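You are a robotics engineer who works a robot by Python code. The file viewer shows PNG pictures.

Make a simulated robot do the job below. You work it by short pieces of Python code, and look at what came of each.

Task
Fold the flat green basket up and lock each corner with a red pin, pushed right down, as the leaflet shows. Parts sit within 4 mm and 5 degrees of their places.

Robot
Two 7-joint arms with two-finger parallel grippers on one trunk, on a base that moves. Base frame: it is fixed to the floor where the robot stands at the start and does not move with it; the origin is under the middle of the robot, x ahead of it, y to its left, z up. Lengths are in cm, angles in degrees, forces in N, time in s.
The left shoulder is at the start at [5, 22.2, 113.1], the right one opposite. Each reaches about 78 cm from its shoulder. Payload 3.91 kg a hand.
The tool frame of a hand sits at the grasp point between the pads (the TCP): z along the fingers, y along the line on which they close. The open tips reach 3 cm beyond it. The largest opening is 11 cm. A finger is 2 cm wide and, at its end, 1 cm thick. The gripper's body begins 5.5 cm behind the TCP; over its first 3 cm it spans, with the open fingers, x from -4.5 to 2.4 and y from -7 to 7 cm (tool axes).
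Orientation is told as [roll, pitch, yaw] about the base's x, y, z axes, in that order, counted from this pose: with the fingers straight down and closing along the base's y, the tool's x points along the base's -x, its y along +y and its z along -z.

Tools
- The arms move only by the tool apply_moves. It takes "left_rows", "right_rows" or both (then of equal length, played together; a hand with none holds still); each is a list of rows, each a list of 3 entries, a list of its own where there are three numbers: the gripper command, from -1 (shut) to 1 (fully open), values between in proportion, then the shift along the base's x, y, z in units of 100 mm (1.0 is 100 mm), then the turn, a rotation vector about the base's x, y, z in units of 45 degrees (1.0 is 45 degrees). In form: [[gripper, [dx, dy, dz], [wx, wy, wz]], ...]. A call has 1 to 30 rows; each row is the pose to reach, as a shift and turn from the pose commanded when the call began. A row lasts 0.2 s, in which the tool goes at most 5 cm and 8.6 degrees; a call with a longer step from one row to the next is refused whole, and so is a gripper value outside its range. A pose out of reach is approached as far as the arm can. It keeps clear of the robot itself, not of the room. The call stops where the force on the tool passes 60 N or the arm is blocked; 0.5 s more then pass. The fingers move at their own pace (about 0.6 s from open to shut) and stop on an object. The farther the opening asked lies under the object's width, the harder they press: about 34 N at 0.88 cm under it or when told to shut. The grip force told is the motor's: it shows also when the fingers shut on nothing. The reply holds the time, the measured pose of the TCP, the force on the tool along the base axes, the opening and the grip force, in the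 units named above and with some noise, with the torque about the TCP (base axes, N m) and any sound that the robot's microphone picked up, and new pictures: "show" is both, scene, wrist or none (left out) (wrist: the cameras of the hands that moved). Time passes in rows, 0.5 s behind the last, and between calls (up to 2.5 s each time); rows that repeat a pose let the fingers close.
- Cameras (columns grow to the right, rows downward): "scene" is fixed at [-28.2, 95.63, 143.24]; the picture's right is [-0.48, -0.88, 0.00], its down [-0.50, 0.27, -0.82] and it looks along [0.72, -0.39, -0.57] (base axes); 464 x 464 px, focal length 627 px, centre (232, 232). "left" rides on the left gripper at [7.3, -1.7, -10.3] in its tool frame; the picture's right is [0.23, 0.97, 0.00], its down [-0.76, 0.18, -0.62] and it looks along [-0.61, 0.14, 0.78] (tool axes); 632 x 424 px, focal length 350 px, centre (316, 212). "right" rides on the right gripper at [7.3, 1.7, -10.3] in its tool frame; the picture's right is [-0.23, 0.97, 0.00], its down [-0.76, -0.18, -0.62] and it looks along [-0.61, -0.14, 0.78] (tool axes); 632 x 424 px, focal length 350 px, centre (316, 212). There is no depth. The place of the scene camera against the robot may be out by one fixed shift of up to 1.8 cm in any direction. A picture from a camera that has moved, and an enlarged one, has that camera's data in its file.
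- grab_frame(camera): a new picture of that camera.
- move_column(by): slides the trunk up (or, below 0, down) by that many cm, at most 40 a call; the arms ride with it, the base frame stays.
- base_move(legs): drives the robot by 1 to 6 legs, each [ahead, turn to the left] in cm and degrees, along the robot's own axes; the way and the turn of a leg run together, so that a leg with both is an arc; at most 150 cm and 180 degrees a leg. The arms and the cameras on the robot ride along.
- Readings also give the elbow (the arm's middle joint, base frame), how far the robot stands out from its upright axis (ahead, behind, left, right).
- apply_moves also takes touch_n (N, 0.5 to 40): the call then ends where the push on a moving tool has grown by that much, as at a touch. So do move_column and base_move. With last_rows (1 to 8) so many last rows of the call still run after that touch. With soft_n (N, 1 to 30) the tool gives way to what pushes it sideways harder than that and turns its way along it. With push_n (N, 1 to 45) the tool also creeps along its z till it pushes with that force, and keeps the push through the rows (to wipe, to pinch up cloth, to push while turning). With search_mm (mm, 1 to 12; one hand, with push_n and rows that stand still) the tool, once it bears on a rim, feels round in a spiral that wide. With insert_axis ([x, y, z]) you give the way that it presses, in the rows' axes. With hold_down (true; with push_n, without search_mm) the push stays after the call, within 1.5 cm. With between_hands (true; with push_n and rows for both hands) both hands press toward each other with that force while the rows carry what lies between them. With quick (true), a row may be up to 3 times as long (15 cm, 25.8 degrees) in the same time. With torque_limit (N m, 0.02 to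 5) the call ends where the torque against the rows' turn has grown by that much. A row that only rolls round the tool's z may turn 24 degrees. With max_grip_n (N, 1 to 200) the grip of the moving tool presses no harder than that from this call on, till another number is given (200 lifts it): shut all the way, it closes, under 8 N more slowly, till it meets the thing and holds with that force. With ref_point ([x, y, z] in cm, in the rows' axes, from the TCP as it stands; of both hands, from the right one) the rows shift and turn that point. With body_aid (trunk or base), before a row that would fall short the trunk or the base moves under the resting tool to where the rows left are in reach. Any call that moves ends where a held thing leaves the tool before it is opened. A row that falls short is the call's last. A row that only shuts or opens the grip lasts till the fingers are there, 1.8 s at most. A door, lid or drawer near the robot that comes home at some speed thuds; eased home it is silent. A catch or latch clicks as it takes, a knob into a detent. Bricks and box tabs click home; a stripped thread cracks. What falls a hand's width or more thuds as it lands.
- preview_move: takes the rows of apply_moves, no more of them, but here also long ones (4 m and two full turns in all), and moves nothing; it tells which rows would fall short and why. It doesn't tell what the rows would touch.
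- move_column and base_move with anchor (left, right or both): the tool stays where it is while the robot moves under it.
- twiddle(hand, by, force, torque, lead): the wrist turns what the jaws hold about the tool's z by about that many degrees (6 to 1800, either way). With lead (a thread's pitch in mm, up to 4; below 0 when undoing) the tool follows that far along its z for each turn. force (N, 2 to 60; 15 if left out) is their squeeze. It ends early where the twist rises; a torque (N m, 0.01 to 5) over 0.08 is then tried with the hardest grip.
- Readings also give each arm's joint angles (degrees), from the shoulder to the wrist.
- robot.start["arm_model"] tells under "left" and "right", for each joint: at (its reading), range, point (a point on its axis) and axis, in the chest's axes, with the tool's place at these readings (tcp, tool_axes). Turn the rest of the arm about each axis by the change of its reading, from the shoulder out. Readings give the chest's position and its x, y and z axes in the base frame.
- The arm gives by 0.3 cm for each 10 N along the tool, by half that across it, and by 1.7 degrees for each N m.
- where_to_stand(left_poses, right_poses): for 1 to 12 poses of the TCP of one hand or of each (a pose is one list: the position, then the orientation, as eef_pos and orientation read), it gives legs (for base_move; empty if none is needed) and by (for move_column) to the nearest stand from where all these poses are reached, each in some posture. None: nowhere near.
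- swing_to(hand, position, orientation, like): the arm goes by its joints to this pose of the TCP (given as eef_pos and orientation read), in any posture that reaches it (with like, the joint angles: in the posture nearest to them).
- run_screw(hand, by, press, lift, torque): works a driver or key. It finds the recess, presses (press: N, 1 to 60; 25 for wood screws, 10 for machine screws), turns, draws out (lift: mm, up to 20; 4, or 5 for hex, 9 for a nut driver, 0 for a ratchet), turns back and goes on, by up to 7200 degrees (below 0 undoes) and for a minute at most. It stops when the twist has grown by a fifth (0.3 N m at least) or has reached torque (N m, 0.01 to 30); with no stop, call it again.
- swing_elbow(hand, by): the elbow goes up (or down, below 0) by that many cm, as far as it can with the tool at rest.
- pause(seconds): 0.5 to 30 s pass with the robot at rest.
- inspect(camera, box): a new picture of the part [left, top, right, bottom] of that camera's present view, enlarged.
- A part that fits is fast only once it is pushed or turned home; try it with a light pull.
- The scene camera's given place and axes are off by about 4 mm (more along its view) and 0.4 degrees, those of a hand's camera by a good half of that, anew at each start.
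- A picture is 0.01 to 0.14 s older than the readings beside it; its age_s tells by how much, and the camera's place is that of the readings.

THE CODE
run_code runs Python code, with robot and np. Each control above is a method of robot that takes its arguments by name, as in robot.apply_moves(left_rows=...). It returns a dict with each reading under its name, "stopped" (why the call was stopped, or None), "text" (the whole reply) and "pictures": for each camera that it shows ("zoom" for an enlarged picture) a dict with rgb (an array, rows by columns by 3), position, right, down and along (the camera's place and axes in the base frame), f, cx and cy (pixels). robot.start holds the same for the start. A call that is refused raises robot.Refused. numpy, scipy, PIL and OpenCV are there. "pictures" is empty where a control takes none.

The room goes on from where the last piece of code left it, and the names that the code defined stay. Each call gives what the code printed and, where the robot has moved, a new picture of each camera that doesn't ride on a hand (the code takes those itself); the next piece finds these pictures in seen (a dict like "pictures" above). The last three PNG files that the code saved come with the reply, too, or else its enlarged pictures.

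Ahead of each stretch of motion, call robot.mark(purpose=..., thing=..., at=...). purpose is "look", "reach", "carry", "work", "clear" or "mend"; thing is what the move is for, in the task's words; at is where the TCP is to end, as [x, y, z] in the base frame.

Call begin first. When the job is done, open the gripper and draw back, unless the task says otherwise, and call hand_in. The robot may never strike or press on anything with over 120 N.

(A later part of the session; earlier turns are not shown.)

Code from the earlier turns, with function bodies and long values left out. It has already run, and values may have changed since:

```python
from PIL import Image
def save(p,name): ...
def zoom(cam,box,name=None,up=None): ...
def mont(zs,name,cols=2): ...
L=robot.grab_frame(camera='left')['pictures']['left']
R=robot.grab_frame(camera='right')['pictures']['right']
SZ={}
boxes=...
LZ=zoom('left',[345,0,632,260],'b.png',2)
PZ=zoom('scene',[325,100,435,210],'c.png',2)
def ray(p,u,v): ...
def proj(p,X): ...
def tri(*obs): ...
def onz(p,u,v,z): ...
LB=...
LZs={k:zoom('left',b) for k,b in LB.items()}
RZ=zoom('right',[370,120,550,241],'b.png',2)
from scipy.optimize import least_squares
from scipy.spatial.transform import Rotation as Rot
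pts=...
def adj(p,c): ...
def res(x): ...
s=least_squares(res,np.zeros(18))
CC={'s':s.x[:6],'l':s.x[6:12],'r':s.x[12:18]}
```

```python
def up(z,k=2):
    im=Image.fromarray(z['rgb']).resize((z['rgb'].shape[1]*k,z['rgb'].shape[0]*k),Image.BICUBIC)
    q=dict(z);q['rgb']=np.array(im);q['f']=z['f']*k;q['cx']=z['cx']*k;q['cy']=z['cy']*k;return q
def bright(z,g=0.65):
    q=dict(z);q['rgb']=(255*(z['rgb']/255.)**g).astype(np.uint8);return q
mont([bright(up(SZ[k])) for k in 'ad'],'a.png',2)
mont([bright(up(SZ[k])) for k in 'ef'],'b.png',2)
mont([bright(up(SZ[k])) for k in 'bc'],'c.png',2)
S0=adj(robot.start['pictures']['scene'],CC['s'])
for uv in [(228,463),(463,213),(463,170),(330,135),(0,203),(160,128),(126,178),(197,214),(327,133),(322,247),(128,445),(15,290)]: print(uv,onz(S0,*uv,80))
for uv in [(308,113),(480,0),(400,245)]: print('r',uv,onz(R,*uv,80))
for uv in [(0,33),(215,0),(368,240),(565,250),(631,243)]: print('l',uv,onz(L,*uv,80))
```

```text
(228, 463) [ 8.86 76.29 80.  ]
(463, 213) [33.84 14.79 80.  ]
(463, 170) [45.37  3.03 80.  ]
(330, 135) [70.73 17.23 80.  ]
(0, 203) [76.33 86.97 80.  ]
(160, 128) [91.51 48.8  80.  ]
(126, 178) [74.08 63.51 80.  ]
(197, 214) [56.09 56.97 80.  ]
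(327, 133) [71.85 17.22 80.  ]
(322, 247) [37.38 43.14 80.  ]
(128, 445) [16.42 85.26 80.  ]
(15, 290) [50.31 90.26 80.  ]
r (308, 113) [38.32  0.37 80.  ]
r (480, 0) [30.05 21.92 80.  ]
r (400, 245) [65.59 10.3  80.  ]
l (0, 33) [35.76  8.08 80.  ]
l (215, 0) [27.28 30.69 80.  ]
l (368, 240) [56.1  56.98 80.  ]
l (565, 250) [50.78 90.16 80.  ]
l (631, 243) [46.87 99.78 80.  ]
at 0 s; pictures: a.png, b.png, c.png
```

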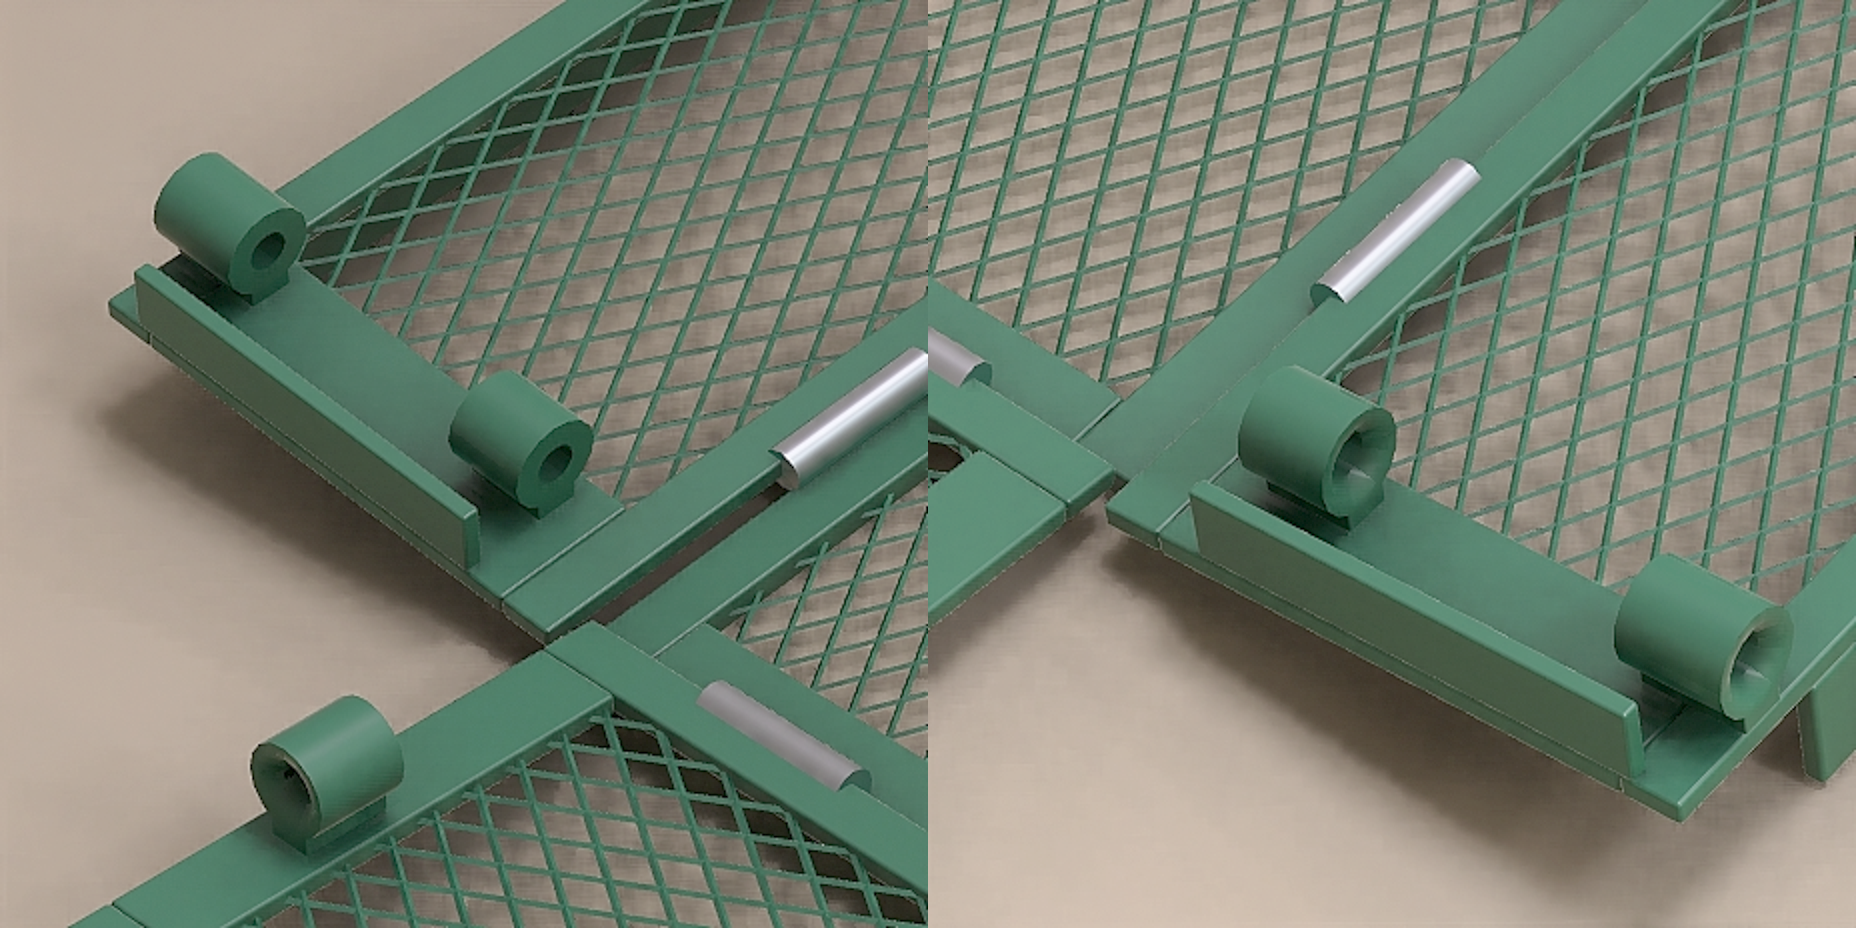

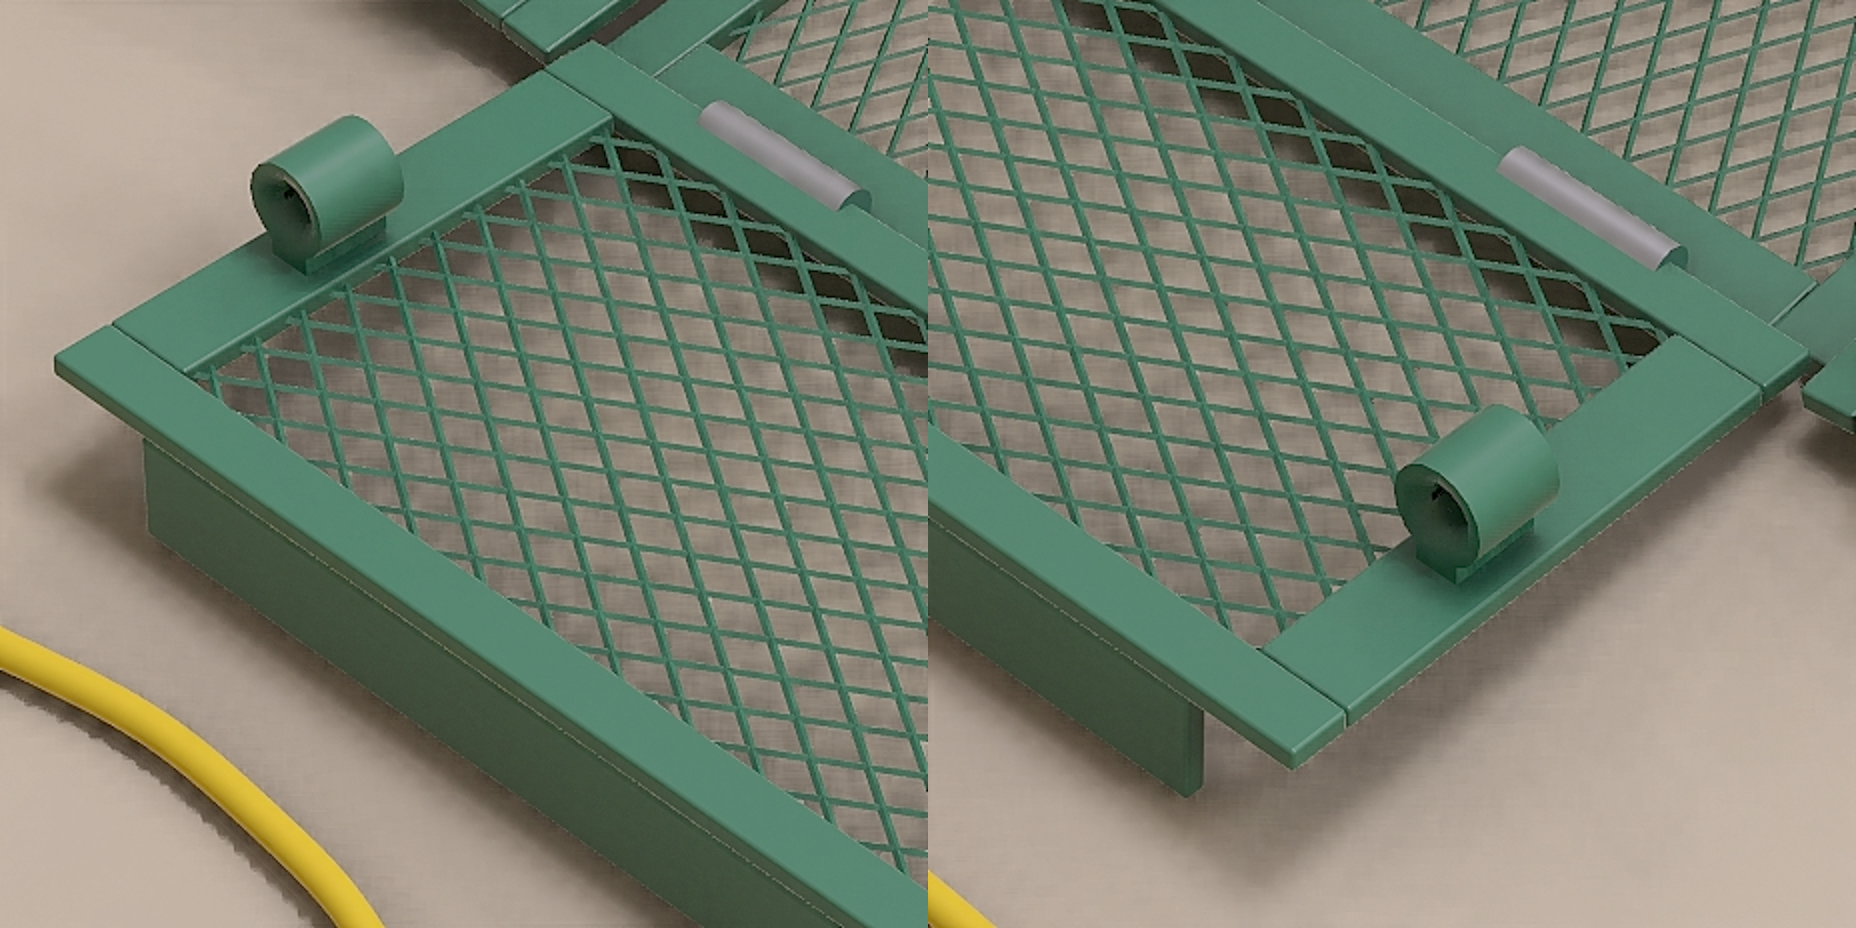

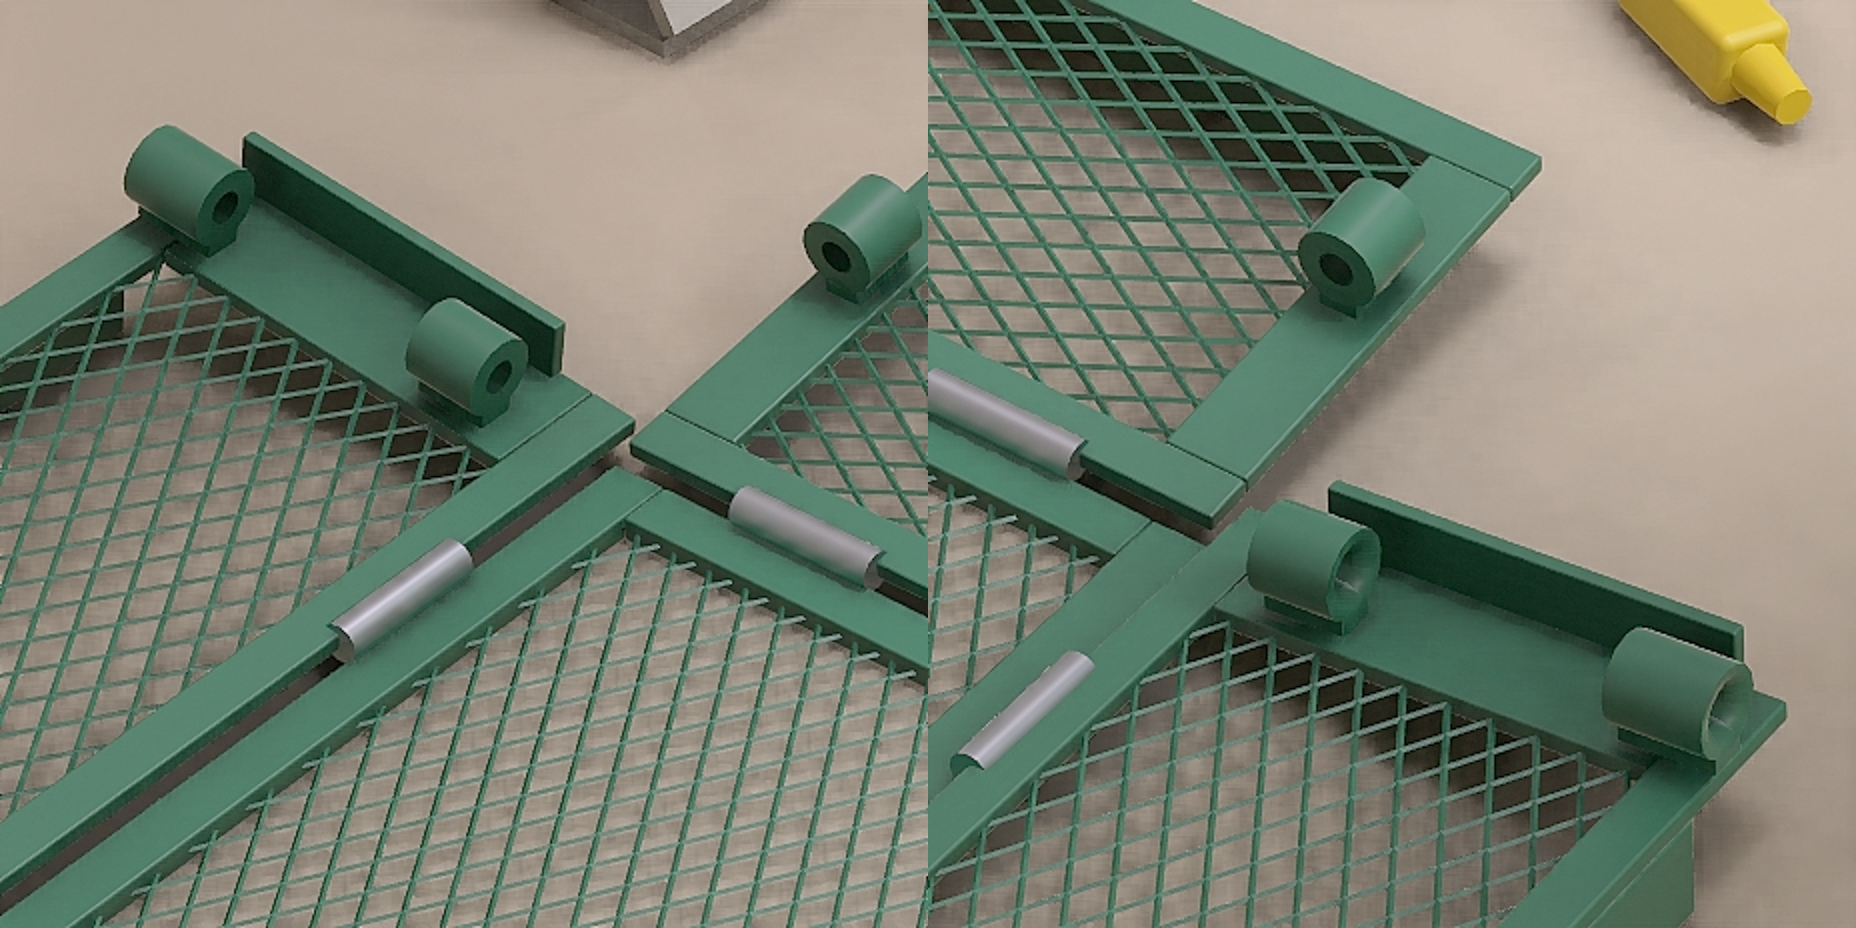

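```python
P0=dict(cx=34.4,cy=69,yaw=23,z0=80,dl=8.2,ds=11.4,zh=0.5,H=7.8,h0=0.0,t=0.125,Ll=11.8,Ls=7.9,thF=10,thN=10,thL=10,thR=10,
 lip0=1.3,lip1=7.0,lipn=1.3,es_l=10.4,es_s=7.2,en=1.0,eU=7.8,eM=4.8,eL=2.6,el=1.2,eUl=1.3,fd=1.8,fl=9.8,fs=6.0,bx=8,by=11.2)
OUT={'F':np.array([1.,0,0]),'N':np.array([-1.,0,0]),'L':np.array([0,1.,0]),'R':np.array([0,-1.,0])}
EE={'F':np.array([0,1.,0]),'N':np.array([0,1.,0]),'L':np.array([1.,0,0]),'R':np.array([1.,0,0])}
Z=np.array([0,0,1.])
def Rz(a): return Rot.from_euler('z',a,degrees=True).as_matrix()
def b2w(P,X): return np.asarray(X,float)@Rz(P['yaw']).T+[P['cx'],P['cy'],P['z0']]
def w2b(P,X): return (np.asarray(X,float)-[P['cx'],P['cy'],P['z0']])@Rz(P['yaw'])
def wl(P,w,s,h,n,th=None):
    th=np.radians(P['th'+w] if th is None else th);o=OUT[w];d=P['dl'] if w in'FN' else P['ds']
    return o*d+Z*P['zh']+s*EE[w]+h*(np.cos(th)*o+np.sin(th)*Z)+n*(-np.sin(th)*o+np.cos(th)*Z)
def wp(P,*a,**k): return b2w(P,wl(P,*a,**k))
def feat(P,w,sg,k):
    if w=='B': return b2w(P,[sg[0]*P['bx'],sg[1]*P['by'],2*P['t']])
    lg=w in'FN';Lh=P['Ll'] if lg else P['Ls'];es=P['es_l'] if lg else P['es_s']
    d={'ot':(Lh,P['H'],P['t']),'ob':(Lh,P['H'],-P['t']),'ht':(Lh,P['h0'],P['t']),'hb':(Lh,P['h0'],-P['t']),
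       'lip0':(Lh,P['lip0'],P['lipn']),'lip1':(Lh,P['lip1'],P['lipn']),
       'Ut':(es,P['eU'],P['en']),'Ub':(es,P['eU']-P['eUl'],P['en']),'Lt':(es,P['eL'],P['en']),'Lb':(es,P['eL']-P['el'],P['en']),
       'Mt':(es,P['eM'],P['en']),'Mb':(es,P['eM']-P['el'],P['en']),'fl':(P['fl'] if lg else P['fs'],P['H'],-P['fd'])}[k]
    return wp(P,w,sg*d[0],d[1],d[2])
so={'a':[('F',1,'ot',108,302),('F',1,'ob',109,316),('F',1,'ht',548,631),('F',1,'lip1',134,273),('F',1,'lip0',465,519),('F',1,'Ub',268,251),('F',1,'Lb',556,464),('L',1,'ht',594,620),('L',1,'Mt',283,789)],
'd':[('N',1,'ht',1107,509),('N',1,'hb',1107,524),('N',1,'ot',1680,806),('N',1,'ob',1680,823),('N',1,'lip0',1190,490),('N',1,'lip1',1625,716),('N',1,'Lt',1359,462),('N',1,'Ut',1757,664),('L',-1,'ht',1114,470),('N',1,'fl',1821,784)],
'e':[('L',1,'ot',54,357),('L',1,'ob',55,373),('L',1,'fl',148,530)],
'f':[('L',-1,'ot',1293,753),('L',-1,'ob',1293,770),('L',-1,'fl',1186,797),('L',-1,'Mt',1436,517)],
'b':[('F',-1,'ht',634,420),('R',1,'ht',632,443),('B',(1,-1),'',617,467),('F',-1,'Ub',226,205),('F',-1,'Lb',501,378),('R',1,'Mb',837,256),('F',-1,'lip1',253,131),('F',-1,'lip0',565,324)],
'c':[('R',-1,'ot',1542,158),('R',-1,'ht',1212,514),('R',-1,'Mb',1335,268),('N',-1,'ot',1786,704),('N',-1,'lip0',1336,480),('N',-1,'lip1',1744,627),('N',-1,'Lt',1355,574),('N',-1,'Ut',1727,712)]}
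lo={'a':[('R',-1,'ot',67,213),('R',-1,'ht',442,130),('N',-1,'ht',419,121)],
'b':[('N',-1,'ot',114,104),('N',-1,'Ut',211,105)],
'c':[('R',1,'ot',81,201),('R',1,'ht',383,133),('F',-1,'ht',364,143),('F',-1,'Lb',430,197),('F',-1,'Ub',432,357)],
'd':[('F',1,'ht',365,121),('L',1,'ht',347,114),('F',1,'Lb',314,194),('F',1,'Ub',274,366),('L',1,'Mb',566,97)],
'e':[('L',-1,'ht',594,149)]}
OBS=[('s',SZ[k],w,sg,f,(u%928)/2,v/2) for k in so for w,sg,f,u,v in so[k]]+[('l',LZs[k],w,sg,f,u,v) for k in lo for w,sg,f,u,v in lo[k]]
keys=list(P0)
bp={k:v for k,v in pts.items() if k[:3] in('blk','hol','pin')}
def res2(x):
    C={'s':x[:6],'l':x[6:12],'r':x[12:18]};P=dict(zip(keys,x[18:]))
    out=[x[:3]/1.0,x[3:6]/0.3,x[6:9]/0.15,x[9:12]/0.17,x[12:15]/0.15,x[15:18]/0.17,[P['h0']/0.01]]
    for k,o in bp.items():
        ob=[(adj(p,C[c]),u,v) for c,p,u,v in o];X,_=tri(*ob)
        for p,u,v in ob: out.append((proj(p,X)-[u,v])/1.2)
        if k=='blkBot': out.append([(X[2]-P['z0'])/0.05])
    for w in 'FNLR': out.append([(feat(P,w,1,'fl')[2]-0.04-P['z0'])/0.05])
    for c,p,w,sg,f,u,v in OBS: out.append((proj(adj(p,C[c]),feat(P,w,sg,f))-[u,v])/1.0)
    return np.concatenate(out)
s2=least_squares(res2,np.r_[s.x,[P0[k] for k in keys]],loss='soft_l1')
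P=dict(zip(keys,s2.x[18:]));CC={'s':s2.x[:6],'l':s2.x[6:12],'r':s2.x[12:18]}
print(s2.cost,s2.x[:18].reshape(3,6));print({k:round(float(v),2) for k,v in P.items()})
print(np.round(s2.fun[-2*len(OBS)-4:],1))
for k,o in bp.items(): print(k,tri(*[(adj(p,CC[c]),u,v) for c,p,u,v in o])[0])
```

```text
24.0874363656808 [[ 0.07  0.59 -0.82 -0.06  0.66 -0.08]
 [ 0.   -0.02 -0.02 -0.02  0.1   0.04]
 [-0.    0.01  0.03  0.02 -0.04  0.01]]
{'cx': 34.26, 'cy': 68.82, 'yaw': 23.75, 'z0': 80.04, 'dl': 8.68, 'ds': 11.17, 'zh': 0.54, 'H': 7.96, 'h0': -0.0, 't': 0.12, 'Ll': 11.62, 'Ls': 8.39, 'thF': 7.27, 'thN': 7.26, 'thL': 7.8, 'thR': 7.36, 'lip0': 1.38, 'lip1': 7.37, 'lipn': 1.08, 'es_l': 10.2, 'es_s': 7.71, 'en': 0.97, 'eU': 7.98, 'eM': 5.22, 'eL': 2.58, 'el': 1.21, 'eUl': 1.41, 'fd': 1.53, 'fl': 9.42, 'fs': 6.88, 'bx': 8.52, 'by': 11.03}
[-0.3 -0.4  1.2 -0.1  0.4 -0.   0.7 -0.4 -0.4  0.7  0.3 -0.6 -0.   0.2  0.3  0.1 -0.  -0.2 -0.6  0.6  0.4  1.1 -0.7 -1.2  0.8 -0.8 -0.3  0.9  0.8
  0.5 -0.5  0.6 -0.1  0.6  0.4 -0.5 -0.1 -0.9  0.3 -1.1  0.3  0.3 -0.  -0.2  0.1 -0.1 -0.  -0.  -0.3  0.4 -0.4  0.3  0.1 -0.2 -0.5 -0.3  0.5 -0.3
 -1.6 -0.2  0.   0.  -0.2  1.2 -0.8 -0.6  0.3  0.1 -0.4  0.2  0.  -0.7 -0.1  0.7 -0.2  1.8  1.5  0.1  0.5 -0.2  0.1 -0.1 -0.2 -0.4 -0.5 -0.   0.2
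 -0.5 -0.1  2.4  0.1 -1.5  0.1 -1.8  1.5  2.1 -1.4 -0.3  0.7 -0.  -0.6 -0.6  0.   0.6 -0.9 -0.1 -0.   0.1  0.2 -0.5  1.1 -0.  -0.1 -0.6  0.2  0.6
 -0.8  0.7  0.   0. ]
blkA [44.35 17.18 83.91]
blkB [45.75 13.51 83.9 ]
blkBot [44.3  17.17 80.04]
hole1 [47.14 16.13 83.92]
blkFar [61.07 23.63 83.93]
pin1 [46.99 16.28 88.93]
at 0 s; pictures: none, as the robot has not moved
```

```python
def cal(z,c): return adj(z,CC[c])
def rpy2R(o): return Rot.from_euler('xyz',o,degrees=True).as_matrix()@np.diag([-1.,1,-1])
def R2rpy(Rm): return Rot.from_matrix(Rm@np.diag([-1.,1,-1])).as_euler('xyz',degrees=True)
import cv2
def draw(z,segs,col=(255,255,0)):
    q=dict(z);im=np.ascontiguousarray(z['rgb']).copy()
    for sgm in segs:
        uv=proj(z,np.array(sgm))-0.5
        cv2.polylines(im,[np.round(uv*16).astype(np.int32)],False,col,1,cv2.LINE_AA,4)
    q['rgb']=im;return q
def boxsegs(lo_,hi_):
    c=lambda i:[(hi_ if (i>>k)&1 else lo_)[k] for k in range(3)]
    return [np.array([c(i),c(i|1<<k)],float) for i in range(8) for k in range(3) if not (i>>k)&1]
def handsegs(pos,Rm,op):
    S=boxsegs([-1,op/2,-5.5],[1,op/2+1,3])+boxsegs([-1,-op/2-1,-5.5],[1,-op/2,3])+boxsegs([-4.5,-7,-8.5],[2.4,7,-5.5])
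    return [s_@Rm.T+pos for s_ in S]
G=up(cal(zoom('scene',[334,0,464,130]),'s'))
st=robot.start
hs=handsegs(np.array(st['right_eef_pos']),rpy2R(st['right_orientation']),11)
mont([bright(G,0.5),draw(bright(G,0.5),hs)],'a.png',2)
save(draw(bright(up(R),0.5),hs[:24]),'b.png')
AM=robot.start['arm_model']
def fk(side,q,full=False):
    m=AM[side];Rm=np.eye(3);t=np.zeros(3);ps=[];ax=[]
    for i in range(7):
        a=np.array(m['axis'][i]);a=a/np.linalg.norm(a);p=np.array(m['point'][i])
        ps.append(Rm@p+t);ax.append(Rm@a)
        an=np.radians(q[i]-m['at'][i]);K=np.array([[0,-a[2],a[1]],[a[2],0,-a[0]],[-a[1],a[0],0]])
        Ri=np.eye(3)+np.sin(an)*K+(1-np.cos(an))*K@K
        t=Rm@(p-Ri@p)+t;Rm=Rm@Ri
    pos=Rm@np.array(m['tcp'])+t;Rt=Rm@np.array(m['tool_axes']).T
    return (pos,Rt,np.array(ps),np.array(ax)) if full else (pos,Rt)
for q4 in (2,20,40,60,100,144):
    q=list(AM['right']['at']);q[3]=q4;_,_,ps,_=fk('right',q,True);print(q4,np.linalg.norm(ps[5]-ps[1]))
PZc=cal(PZ,'s')
holes=[onz(PZc,u/2,v/2,83.92) for u,v in [(713,539),(535.5,476),(363,415),(197,356)]]
tops=[onz(PZc,u/2,v/2,88.93) for u,v in [(751,342),(567.5,281),(391,222),(220,165)]]
print(np.array(holes),np.array(tops))
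```

```text
2 58.61897776440519
20 58.36235027946558
40 56.39369209267943
60 52.71208564321523
100 40.70676322229389
144 21.913190289838663
[[47.15 16.14 83.92]
 [51.33 17.74 83.92]
 [55.54 19.37 83.92]
 [59.77 20.99 83.92]] [[47.05 16.26 88.93]
 [51.25 17.87 88.93]
 [55.47 19.46 88.93]
 [59.71 21.08 88.93]]
at 0 s; pictures: a.png, b.png
```

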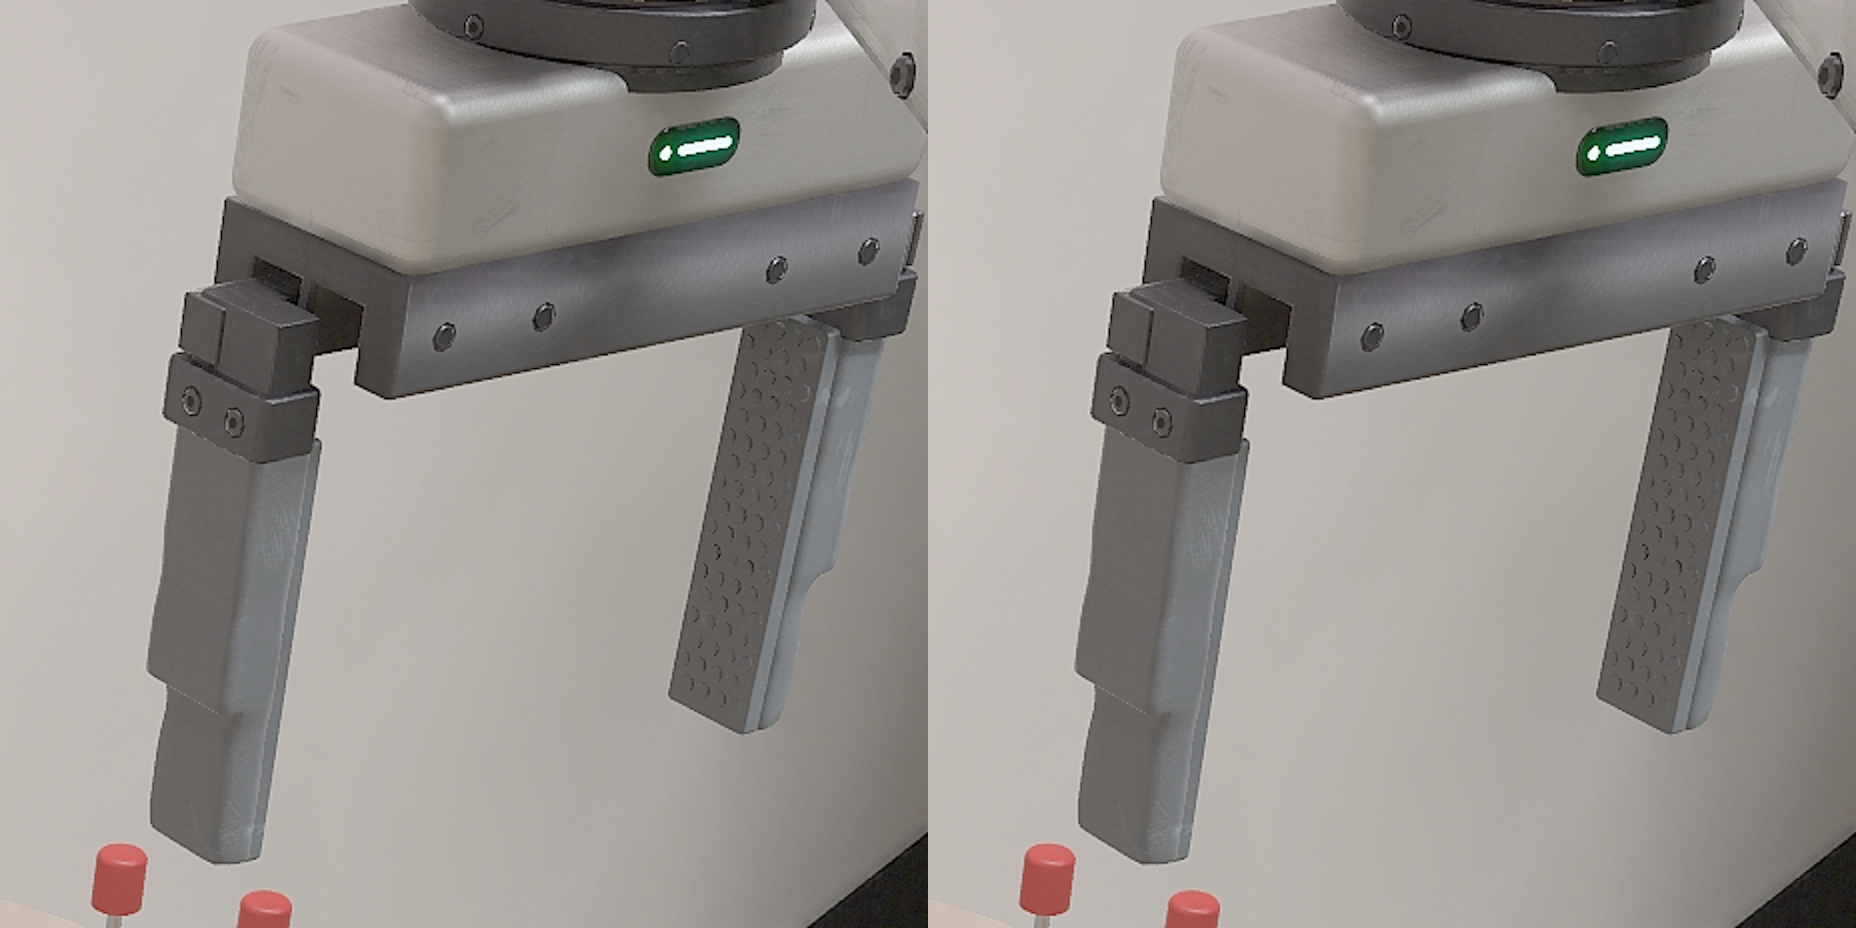

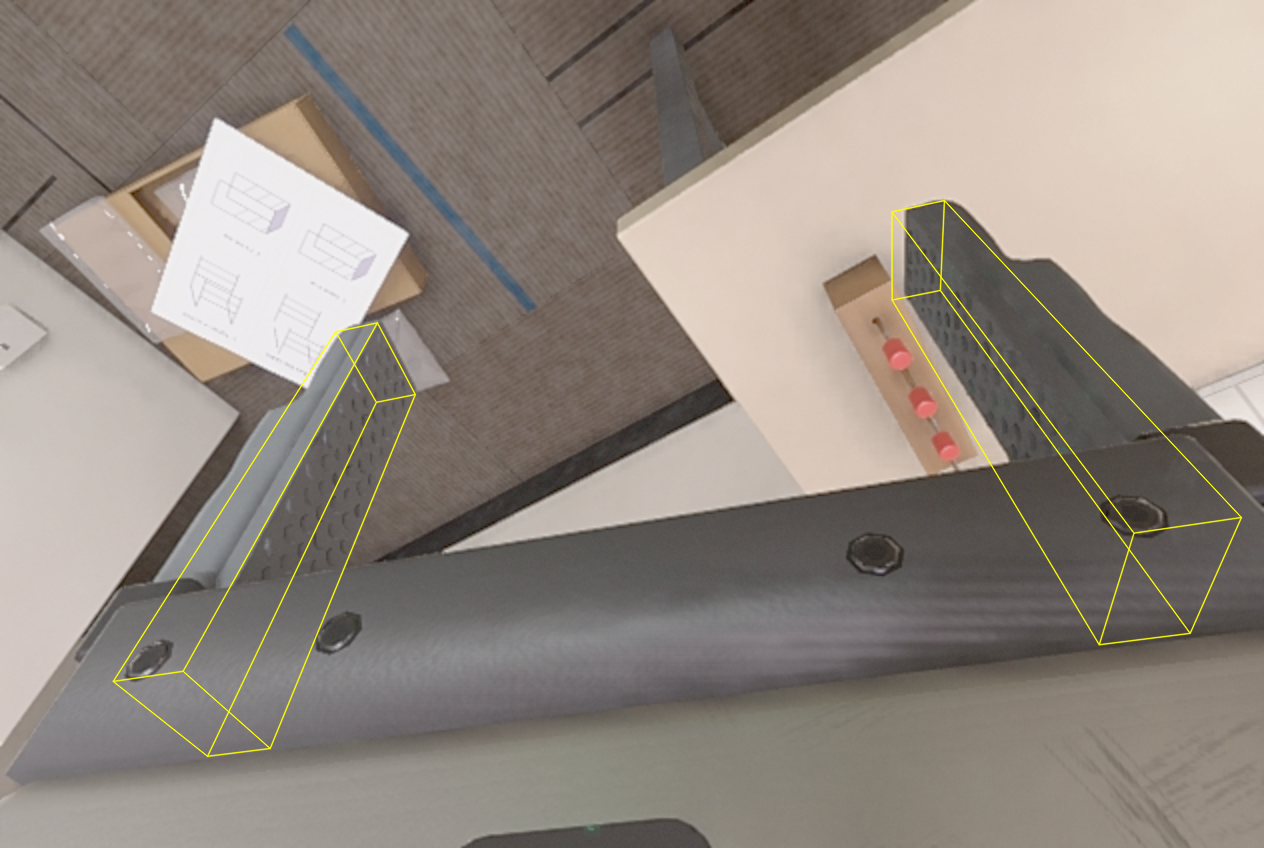

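```python
hs=handsegs(np.array(st['left_eef_pos']),rpy2R(st['left_orientation']),11)
save(draw(bright(G,0.5),hs),'a.png')
def toolR(P,w,phi,cam):
    o=OUT[w];f=np.radians(phi)
    z=-(np.sin(f)*o+np.cos(f)*Z);x=cam*(np.cos(f)*o-np.sin(f)*Z);y=np.cross(z,x)
    return Rz(P['yaw'])@np.stack([x,y,z],1)
def wallpose(P,w,s,hc,th,alpha,cam,gap=0.25,back=0):
    # finger's corner nearest the wall at (hc, t+gap); hand axis alpha from wall-up toward the inner normal
    a=np.radians(alpha)
    h=hc-np.sin(a)*1+(3+back)*np.cos(a); n=P['t']+gap+np.cos(a)*1+(3+back)*np.sin(a)
    return wp(P,w,s,h,n,th),toolR(P,w,90-th-alpha,cam)
def key_poses(cs=1,ys=-1):
    K=[]
    for w,c in(('R',cs),('L',-cs)):
        for th in(7.4,50,90): K.append(wallpose(P,w,-7.71,4.5,th,42,c))
    for th in(7.4,45,76): K.append(wallpose(P,'N',ys*10.58,6.6,th,42,1))
    for th in(7.4,45,72): K.append(wallpose(P,'F',ys*10.58,6.6,th,55,-1))
    Rv=toolR(P,'N',0,1)
    for t_ in(tops[0],tops[3]): K+= [(t_+[0,0,1.7],Rv),(t_+[0,0,12],Rv)]
    for sx in(1,-1):
        for sy in(1,-1): K+=[(b2w(P,[sx*7.7,sy*10.2,12]),Rv),(b2w(P,[sx*7.7,sy*10.2,21]),Rv)]
    return K
K=key_poses()
pl=lambda k:[float(v) for v in list(k[0])+list(R2rpy(k[1]))]
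sel=[0,2,3,5,6,8,9,11,12,14,16,17]
for side in('right','left'):
    r=robot.where_to_stand(**{side+'_poses':[pl(K[i]) for i in sel]});print(side,r['text'])
for i,(p_,R_) in enumerate(K):
    w_=p_-R_[:,2]*19;print(i,p_,'wrist VUZ',np.array([w_@[.932,.362,0],w_@[-.362,.932,0],w_[2]]))
```

```text
right legs: [[0.0, -80.5], [-45.62, 0.0], [0.0, 170.5]]
by: 10.0
left legs: [[0.0, -90.0], [-30.0, 0.0], [0.0, 60.0]]
by: 10.0
0 [33.95 50.36 84.45] wrist VUZ [50.42 22.3  98.88]
1 [32.3  54.12 87.23] wrist VUZ [ 49.67  39.41 106.22]
2 [30.44 58.35 86.64] wrist VUZ [ 48.93  56.06 100.76]
3 [20.44 81.07 84.45] wrist VUZ [47.86 80.51 98.88]
4 [22.1  77.32 87.23] wrist VUZ [ 48.61  63.4  106.22]
5 [23.96 73.09 86.64] wrist VUZ [ 49.34  46.74 100.76]
6 [23.53 52.54 84.72] wrist VUZ [28.6  39.91 99.15]
7 [27.3  54.21 88.56] wrist VUZ [ 44.08  40.59 107.53]
8 [31.53 56.07 89.25] wrist VUZ [ 58.59  41.23 106.03]
9 [52.87 65.45 84.92] wrist VUZ [ 81.77  42.25 101.76]
10 [49.12 63.8  88.29] wrist VUZ [ 65.58  41.54 107.  ]
11 [45.63 62.27 88.77] wrist VUZ [ 53.64  41.01 103.94]
12 [47.05 16.26 90.63] wrist VUZ [ 49.74  -1.88 109.63]
13 [ 47.05  16.26 100.93] wrist VUZ [ 49.74  -1.88 119.93]
14 [59.71 21.08 90.63] wrist VUZ [ 63.28  -1.97 109.63]
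15 [ 59.71  21.08 100.93] wrist VUZ [ 63.28  -1.97 119.93]
16 [37.2  81.26 92.04] wrist VUZ [ 64.08  62.27 111.04]
17 [ 37.2   81.26 101.04] wrist VUZ [ 64.08  62.27 120.04]
18 [45.41 62.59 92.04] wrist VUZ [ 64.98  41.89 111.04]
19 [ 45.41  62.59 101.04] wrist VUZ [ 64.98  41.89 120.04]
20 [23.1  75.06 92.04] wrist VUZ [ 48.7   61.59 111.04]
21 [ 23.1   75.06 101.04] wrist VUZ [ 48.7   61.59 120.04]
22 [31.32 56.39 92.04] wrist VUZ [ 49.6   41.22 111.04]
23 [ 31.32  56.39 101.04] wrist VUZ [ 49.6   41.22 120.04]
at 0 s; pictures: scene, a.png
```

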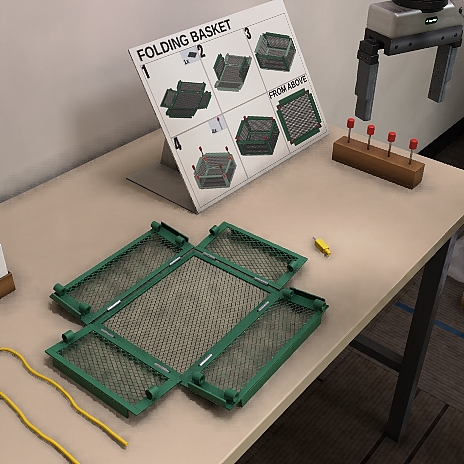

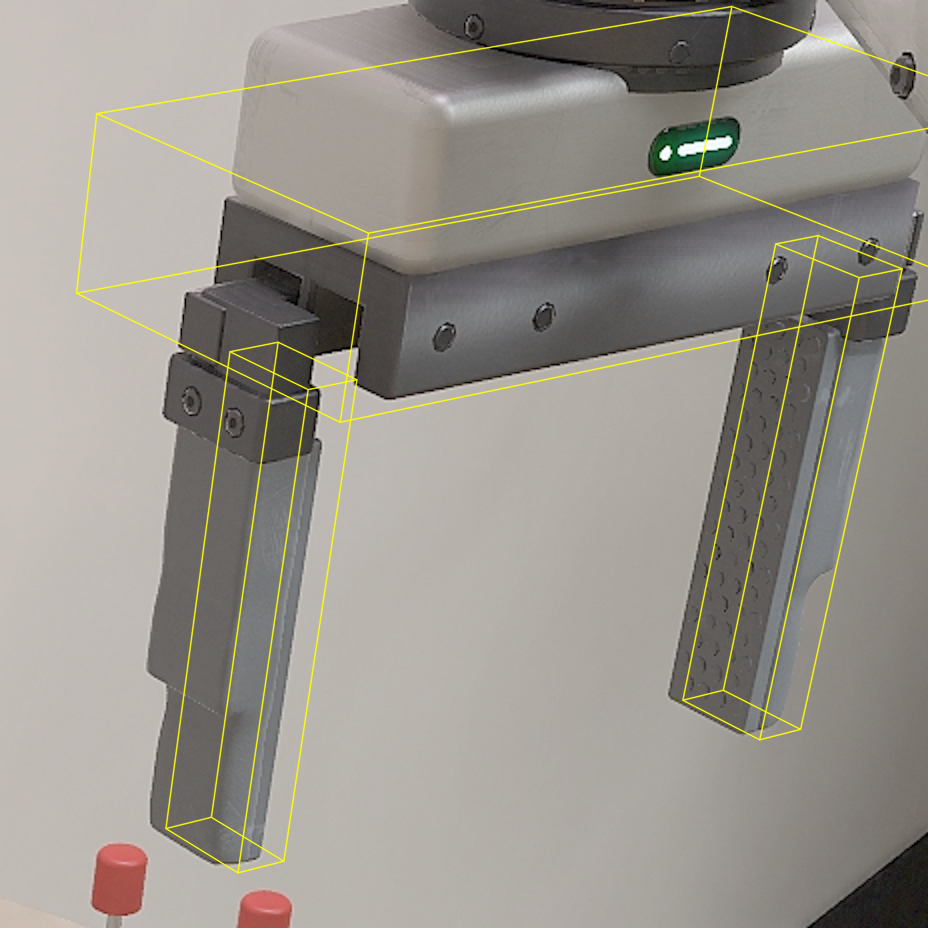

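```python
def rows_from(p0,R0,poses,g=0):
    return [[g,list(map(float,(p_-p0)/10)),list(map(float,np.degrees(Rot.from_matrix(R_@R0.T).as_rotvec())/45))] for p_,R_ in poses]
eV=np.array([.932,.362,0]);eU=np.array([-.362,.932,0])
def emu(V,U,hd,dz,poses,side='right'):
    b=V*eV+U*eU+[0,0,dz];Q=Rz(-hd)
    ps=[(Q@(p_-b),Q@R_) for p_,R_ in poses]
    return robot.preview_move(**{side+'_rows':rows_from(np.array(st[side+'_eef_pos']),rpy2R(st[side+'_orientation']),ps)})
r=emu(9,42,60,10,K[:18]);print(r.keys());print(r['text'])
for a in[(9,42,80,10),(9,38,100,10),(9,42,60,0),(9,42,80,0),(9,46,45,5)]:
    print(a,emu(*a,K[:18])['text'])
```

```text
dict_keys(['stopped', 'text', 'right hand would fall short', 'pictures'])
right hand would fall short: row 1, 2, 4, 5, 7, 8, 10, 17, 18 (row 1: joint 4 at its end (1 is at the shoulder); short by 33.9 cm and 42.0 degrees; another posture of the arm reaches the last pose; with body_aid the robot looks for a place from which the rows are in reach)
(9, 42, 80, 10) right hand would fall short: row 1, 2, 3, 4, 7, 8, 13, 14, 15, 16, 17 (row 1: joint 4 at its end (1 is at the shoulder); short by 43.1 cm and 38.0 degrees; another posture of the arm reaches the last pose; with body_aid the robot looks for a place from which the rows are in reach)
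(9, 38, 100, 10) right hand would fall short: row 1, 2, 3, 4, 6, 7, 8, 9, 13, 14, 15, 16, 17, 18 (row 1: the arm would meet the robot's body; short by 49.2 cm and 33.0 degrees; another posture of the arm reaches the last pose; with body_aid the robot looks for a place from which the rows are in reach)
(9, 42, 60, 0) right hand would fall short: row 1, 2, 4, 5, 7, 8, 9, 13, 14, 15, 16 (row 1: joint 4 at its end (1 is at the shoulder); short by 28.3 cm and 41.0 degrees; another posture of the arm reaches the last pose; with body_aid the robot looks for a place from which the rows are in reach)
(9, 42, 80, 0) right hand would fall short: row 1, 2, 3, 7, 8, 9, 17, 18 (row 1: joint 4 at its end (1 is at the shoulder); short by 37.6 cm and 36.0 degrees; another posture of the arm reaches the last pose; with body_aid the robot looks for a place from which the rows are in reach)
(9, 46, 45, 5) right hand would fall short: row 1, 2, 3, 4, 5, 7, 8, 10, 11, 13, 14, 15, 16, 17 (row 1: joint 4 at its end (1 is at the shoulder); short by 23.3 cm and 39.0 degrees; another posture of the arm reaches the last pose; with body_aid the robot looks for a place from which the rows are in reach)
at 0 s; pictures: scene
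```

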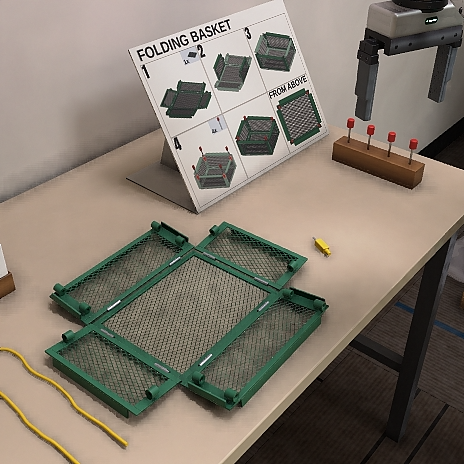

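```python
for side in('right','left'):
    pos,Rt,ps,ax=fk(side,[0]*7,True);print(side,pos,'\n',Rt,'\n',ps,'\n',ax)
```

```text
right [  5.   -22.23 -77.56] 
 [[-1. -0.  0.]
 [-0.  1. -0.]
 [-0. -0. -1.]] 
 [[  5.   -15.78   0.  ]
 [  5.   -22.22   0.  ]
 [  5.   -22.23  -8.93]
 [  7.   -22.23 -29.76]
 [  5.   -22.23 -38.98]
 [  5.   -22.24 -58.56]
 [  5.   -22.23 -64.06]] 
 [[ 0. -1.  0.]
 [-1.  0. -0.]
 [-0. -0. -1.]
 [-0. -1.  0.]
 [ 0. -0. -1.]
 [ 0. -1. -0.]
 [ 0. -0. -1.]]
left [  4.99  22.21 -77.56] 
 [[-1.  0. -0.]
 [ 0.  1. -0.]
 [ 0. -0. -1.]] 
 [[  5.    15.78   0.  ]
 [  5.    22.22   0.  ]
 [  5.    22.22  -8.93]
 [  7.    22.22 -29.76]
 [  5.    22.22 -38.98]
 [  5.    22.22 -58.56]
 [  5.    22.22 -64.06]] 
 [[ 0. -1.  0.]
 [ 1.  0.  0.]
 [-0.  0.  1.]
 [-0. -1.  0.]
 [ 0.  0.  1.]
 [ 0. -1.  0.]
 [ 0.  0.  1.]]
at 0 s; pictures: none, as the robot has not moved
```

```python
import warnings; warnings.filterwarnings('ignore')
RNG=np.array(AM['right']['range']);D=np.diag([-1.,1,-1])
Ry=lambda a:Rot.from_euler('y',a,degrees=True).as_matrix()
q4s=np.linspace(8,150,300);vs=np.array([[2,0,-29.76]+Ry(-a)@[-2,0,-28.8] for a in q4s]);ds_=np.linalg.norm(vs,axis=1)
PSI=np.arange(-180,180,5.)
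wrap=lambda a:(a+180)%360-180
def ik(side,p,Rm,wb):
    sg=-1 if side=='right' else 1
    S=np.array([5,22.22*sg,0]);W=p-Rm[:,2]*19-S;d=np.linalg.norm(W)
    if d>ds_[0]: return None
    q4=np.interp(-d,-ds_,q4s);v=np.array([2,0,-29.76])+Ry(-q4)@[-2,0,-28.8];v/=np.linalg.norm(v);w=W/d
    e0=np.array([2,0,-29.76]);e=e0-v*(e0@v);e/=np.linalg.norm(e);A=np.stack([v,e,np.cross(v,e)],1)
    dn=-Z+w*w[2];dn/=np.linalg.norm(dn);sd=np.cross(w,dn)*sg
    ee=np.cos(np.radians(PSI))[:,None]*dn+np.sin(np.radians(PSI))[:,None]*sd
    B=np.stack([np.tile(w,(len(PSI),1)),ee,np.cross(w,ee)],2);Rs=B@A.T
    a=Rot.from_matrix(Rs).as_euler('YXZ',degrees=True)
    Rw=np.transpose(Rs@Ry(-q4),(0,2,1))@(Rm@D);b=Rot.from_matrix(Rw).as_euler('ZYZ',degrees=True)
    if wb>0: b=np.stack([wrap(b[:,0]+180),-b[:,1],wrap(b[:,2]+180)],1)
    out=[]
    for a_ in(a,np.stack([wrap(a[:,0]+180),wrap(180-a[:,1]),wrap(a[:,2]+180)],1)):
        out.append(np.stack([-a_[:,0],sg*a_[:,1],sg*a_[:,2],np.full(len(PSI),q4),sg*b[:,0],-b[:,1],sg*b[:,2]],1))
    return np.array(out),S+Rs@e0
marg=lambda q:np.minimum(q-RNG[:,0],RNG[:,1]-q).min(-1)
def best(side,V,U,hd,cz,pose,wb):
    b=V*eV+U*eU+[0,0,cz];Q=Rz(-hd);r_=ik(side,Q@(pose[0]-b),Q@pose[1],wb)
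    if r_ is None: return -99,None,None
    m=marg(r_[0]);m[:,(PSI<-5)]=-98;i=np.unravel_index(m.argmax(),m.shape);return m[i],r_[0][i],PSI[i[1]]
print(best('right',0,0,0,113.2,(np.array(st['right_eef_pos']),D),1))
for side,wb,hds in(('right',1,(21,40,55,70,85,100)),('left',-1,(21,0,-15,-30,-45,-60))):
  for cs in(1,-1):
    K=key_poses(cs)
    for hd in hds:
        o=[]
        for U in range(15,60,5):
            for cz in(105,113,122):
                m=np.array([best(side,9,U,hd,cz,k,wb)[0] for k in K]);o.append((np.sort(m)[:4].mean(),U,cz,m))
        o.sort(key=lambda t:-t[0]);print(side,cs,hd,o[0][1:3],o[0][3].astype(int))
```

```text
(np.float64(30.85463390165583), array([139.15,   8.55, -97.68, 101.92, -41.99,  82.48, -93.45]), np.float64(130.0))
right 1 21 (15, 105) [ 18 -99 -99 -99 -99 -99 -13 -16 -99 -99 -99 -99  33  29  29  23 -99 -99 -99 -99 -99 -99 -99 -99]
right 1 40 (55, 122) [ 41  21  -2   2   8  34   5  12  35 -99  43  14  32  24  23  18  40  35  41  33  39  37  20  16]
right 1 55 (45, 105) [10  4  4  3  5 14 -6  0 24 11 34 18  4  2 18 14 30 24 27 21 34 31 12 19]
right 1 70 (50, 122) [31  8 13  2 18 18  2 -2 26 12 41  2 15 11 21 29 42 34 36 32 21 17  3 -2]
right 1 85 (35, 122) [19  9 16  3 19 21  6  0 26 23 40 11 10  2 18 11 41 33 35 31 37 33  5  0]
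right 1 100 (30, 122) [14  7 18 -1 20 21  6  0 24 25 38  9 10  2 10  3 41 30 33 29 34 30  3 -2]
right -1 21 (15, 105) [ 23 -99 -99 -99 -99 -99 -13 -16 -99 -99 -99 -99  33  29  29  23 -99 -99 -99 -99 -99 -99 -99 -99]
right -1 40 (55, 122) [ 41  24  19   2  41  34   5  12  35 -99  43  14  32  24  23  18  40  35  41  33  39  37  20  16]
right -1 55 (50, 113) [20  7 15 14 36 16 -6 -3 28 11 39 18 16  8 30 23 36 30 31 28 31 33  6  8]
right -1 70 (45, 122) [26  9 19 19 38 22  3  0 27 15 42  6 20  7 36 23 41 33 37 33 30 26  5  0]
right -1 85 (35, 122) [19  9 21 14 44 24  6  0 26 23 40 11 10  2 18 11 41 33 35 31 37 33  5  0]
right -1 100 (30, 122) [14  7 24 17 42 22  6  0 24 25 38  9 10  2 10  3 41 30 33 29 34 30  3 -2]
left 1 21 (15, 113) [  4  26  46  22  37  19  -3  19  23 -99  44  44   4   4 -99 -99  32  25  35  28  33  33  31  27]
left 1 0 (15, 122) [  0  23  32  19  40  25   5  11  32 -99  53  35  33  33  23  27  43  41  41  30  35  28  19  15]
left 1 -15 (15, 113) [ 3  9 16 16 16 20 -6  0 29 16 46 19 38 34 37 30 35 29 40 32  8  6  8 10]
left 1 -30 (20, 122) [ 8 11 18 12 16 19 -4  2 29 28 37 22 40 35 42 35 27 17 31 24 11  2  7  2]
left 1 -45 (25, 122) [ 14   9  16   7  16  16 -11   0  26  25  29  19  37  32  43  33  15   7  21   6   9   1   5   0]
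left 1 -60 (45, 122) [19  4  7 10  3 12  2 -5 20 21 29 14 42 35 36 32 10  2 22 11  4  1 -1 -6]
left -1 21 (15, 113) [ 19  32  46  22  37  19  -3  19  23 -99  44  44   4   4 -99 -99  32  25  35  28  33  33  31  27]
left -1 0 (15, 122) [ 19  23  32  19  40  31   5  11  32 -99  53  35  33  33  23  27  43  41  41  30  35  28  19  15]
left -1 -15 (15, 113) [12  9 16 16 16 20 -6  0 29 16 46 19 38 34 37 30 35 29 40 32  8  6  8 10]
left -1 -30 (20, 122) [22 11 18 12 16 25 -4  2 29 28 37 22 40 35 42 35 27 17 31 24 11  2  7  2]
left -1 -45 (25, 122) [ 19   9  16   7  16  16 -11   0  26  25  29  19  37  32  43  33  15   7  21   6   9   1   5   0]
left -1 -60 (45, 122) [28  4  7 10  3 12  2 -5 20 21 29 14 42 35 36 32 10  2 22 11  4  1 -1 -6]
at 0 s; pictures: none, as the robot has not moved
```

```python
K=key_poses(-1)
flip=lambda k:(k[0],k[1]@np.diag([-1.,-1,1]))
for i,k in enumerate(K):
    a=best('left',9,18,-20,118,k,-1);b=best('left',9,18,-20,118,flip(k),-1)
    print(i,int(a[0]),a[1].astype(int),a[2],'| flip',int(b[0]),b[1].astype(int),b[2])
for cs in(1,-1):
  K=key_poses(cs)
  for a in[(9,16,-15,0),(9,16,-15,8),(9,20,-30,8),(9,16,0,5)]:
    print(cs,a,emu(*a,K,'left')['text'][:230])
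```

```text
0 16 [  75   73 -117  123   68  -98   10] 110.0 | flip 4 [  96   68 -142  123   73  -90 -166] 120.0
1 9 [ -45   32   46  134   54 -103  -49] 60.0 | flip 9 [ -45   32   46  134   54 -103  130] 60.0
2 18 [-47  19  64 109  92 -94 -85] 60.0 | flip 18 [-47  19  64 109  92 -94  94] 60.0
3 17 [ 111  129 -127   39  125  -96 -138] 105.0 | flip 17 [ 111  129 -127   39  125  -96   41] 105.0
4 20 [  30  126 -109  101  139  -24 -110] 165.0 | flip 20 [  30  126 -109  101  139  -24   69] 165.0
5 21 [  74  122 -123  122   43  -82  -29] 125.0 | flip 21 [  74  122 -123  122   43  -82  150] 125.0
6 -4 [-67 -27  36 146  24 -38   0] 85.0 | flip -4 [ -70  -23   33  146   20  -36 -172] 90.0
7 0 [ -40   12   54  144   43 -115   23] 45.0 | flip 0 [ -40   12   54  144   43 -115 -156] 45.0
8 28 [  77  110 -106  115  102  -82   43] 110.0 | flip 28 [  77  110 -106  115  102  -82 -136] 110.0
9 22 [  74   62 -118   28  127  -92    2] 130.0 | flip 0 [  47   42   37   28   -9 -115  168] -5.0
10 44 [ 69 101 -95  99  82 -57  44] 110.0 | flip 37 [  20  104  -57   99   91  -45 -134] 125.0
11 20 [  5   0  63 123   8 -91 -18] -5.0 | flip 20 [ -37   32   44  123   29  -73 -148] 55.0
12 40 [  89   32 -105   99   87  -74  110] 100.0 | flip 40 [  89   32 -105   99   87  -74  -69] 100.0
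13 34 [ 105   33 -106  101  101  -80  109] 105.0 | flip 34 [ 105   33 -106  101  101  -80  -70] 105.0
14 38 [  90   32 -108   72   96  -73   82] 105.0 | flip 38 [  90   32 -108   72   96  -73  -97] 105.0
15 33 [ 106   32 -113   74  107  -79   81] 110.0 | flip 33 [ 106   32 -113   74  107  -79  -98] 110.0
16 31 [ 43 115 -89  76 122 -56  -5] 135.0 | flip 12 [  9 117 -78  76 151 -45 159] 160.0
17 26 [ 73 120 -82  78  99 -85   1] 100.0 | flip 10 [ 13 127 -75  78 149 -56 161] 155.0
18 41 [ 72 105 -90 102  90 -72  40] 105.0 | flip 32 [  72  105  -90  102   90  -72 -139] 105.0
19 35 [ 51 111 -60 104 101 -79  38] 105.0 | flip 31 [  60  110  -66  104   98  -83 -140] 100.0
20 12 [  23  134 -102  108  146  -27  -25] 165.0 | flip 12 [  23  134 -102  108  146  -27  154] 165.0
21 0 [ 111  147  -83  109   78 -112    2] 65.0 | flip 0 [ 13 147 -96 109 163 -38 141] 170.0
22 7 [ -52   37   59  136   65 -106   41] 65.0 | flip 7 [ -52   37   59  136   65 -106 -138] 65.0
23 5 [ 107  132  -93  138   89 -105   50] 75.0 | flip 5 [ 107  132  -93  138   89 -105 -129] 75.0
1 (9, 16, -15, 0) left hand would fall short: row 1, 2, 7, 8, 9, 10, 13, 14, 15, 16, 17 (row 1: joint 6, 7 at its end (1 is at the shoulder); short by 2.1 cm and 10.0 degrees; another posture of the arm reaches the last pose; with body_aid the robo
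1 (9, 16, -15, 8) left hand would fall short: row 1, 8, 10 (row 1: joint 6, 7 at its end (1 is at the shoulder); short by 0.7 cm and 3.0 degrees; another posture of the arm reaches the last pose; with body_aid the robot looks for a place from which
Traceback (most recent call last):
  File "code13", line 10, in <module>
    print(cs,a,emu(*a,K,'left')['text'][:230])
               ~~~^^^^^^^^^^^^^
  File "code10", line 8, in emu
    return robot.preview_move(**{side+'_rows':rows_from(np.array(st[side+'_eef_pos']),rpy2R(st[side+'_orientation']),ps)})
           ~~~~~~~~~~~~~~~~~~^^^^^^^^^^^^^^^^^^^^^^^^^^^^^^^^^^^^^^^^^^^^^^^^^^^^^^^^^^^^^^^^^^^^^^^^^^^^^^^^^^^^^^^^^^^^^
Refused: row 24 goes too far
at 0 s; pictures: scene
```

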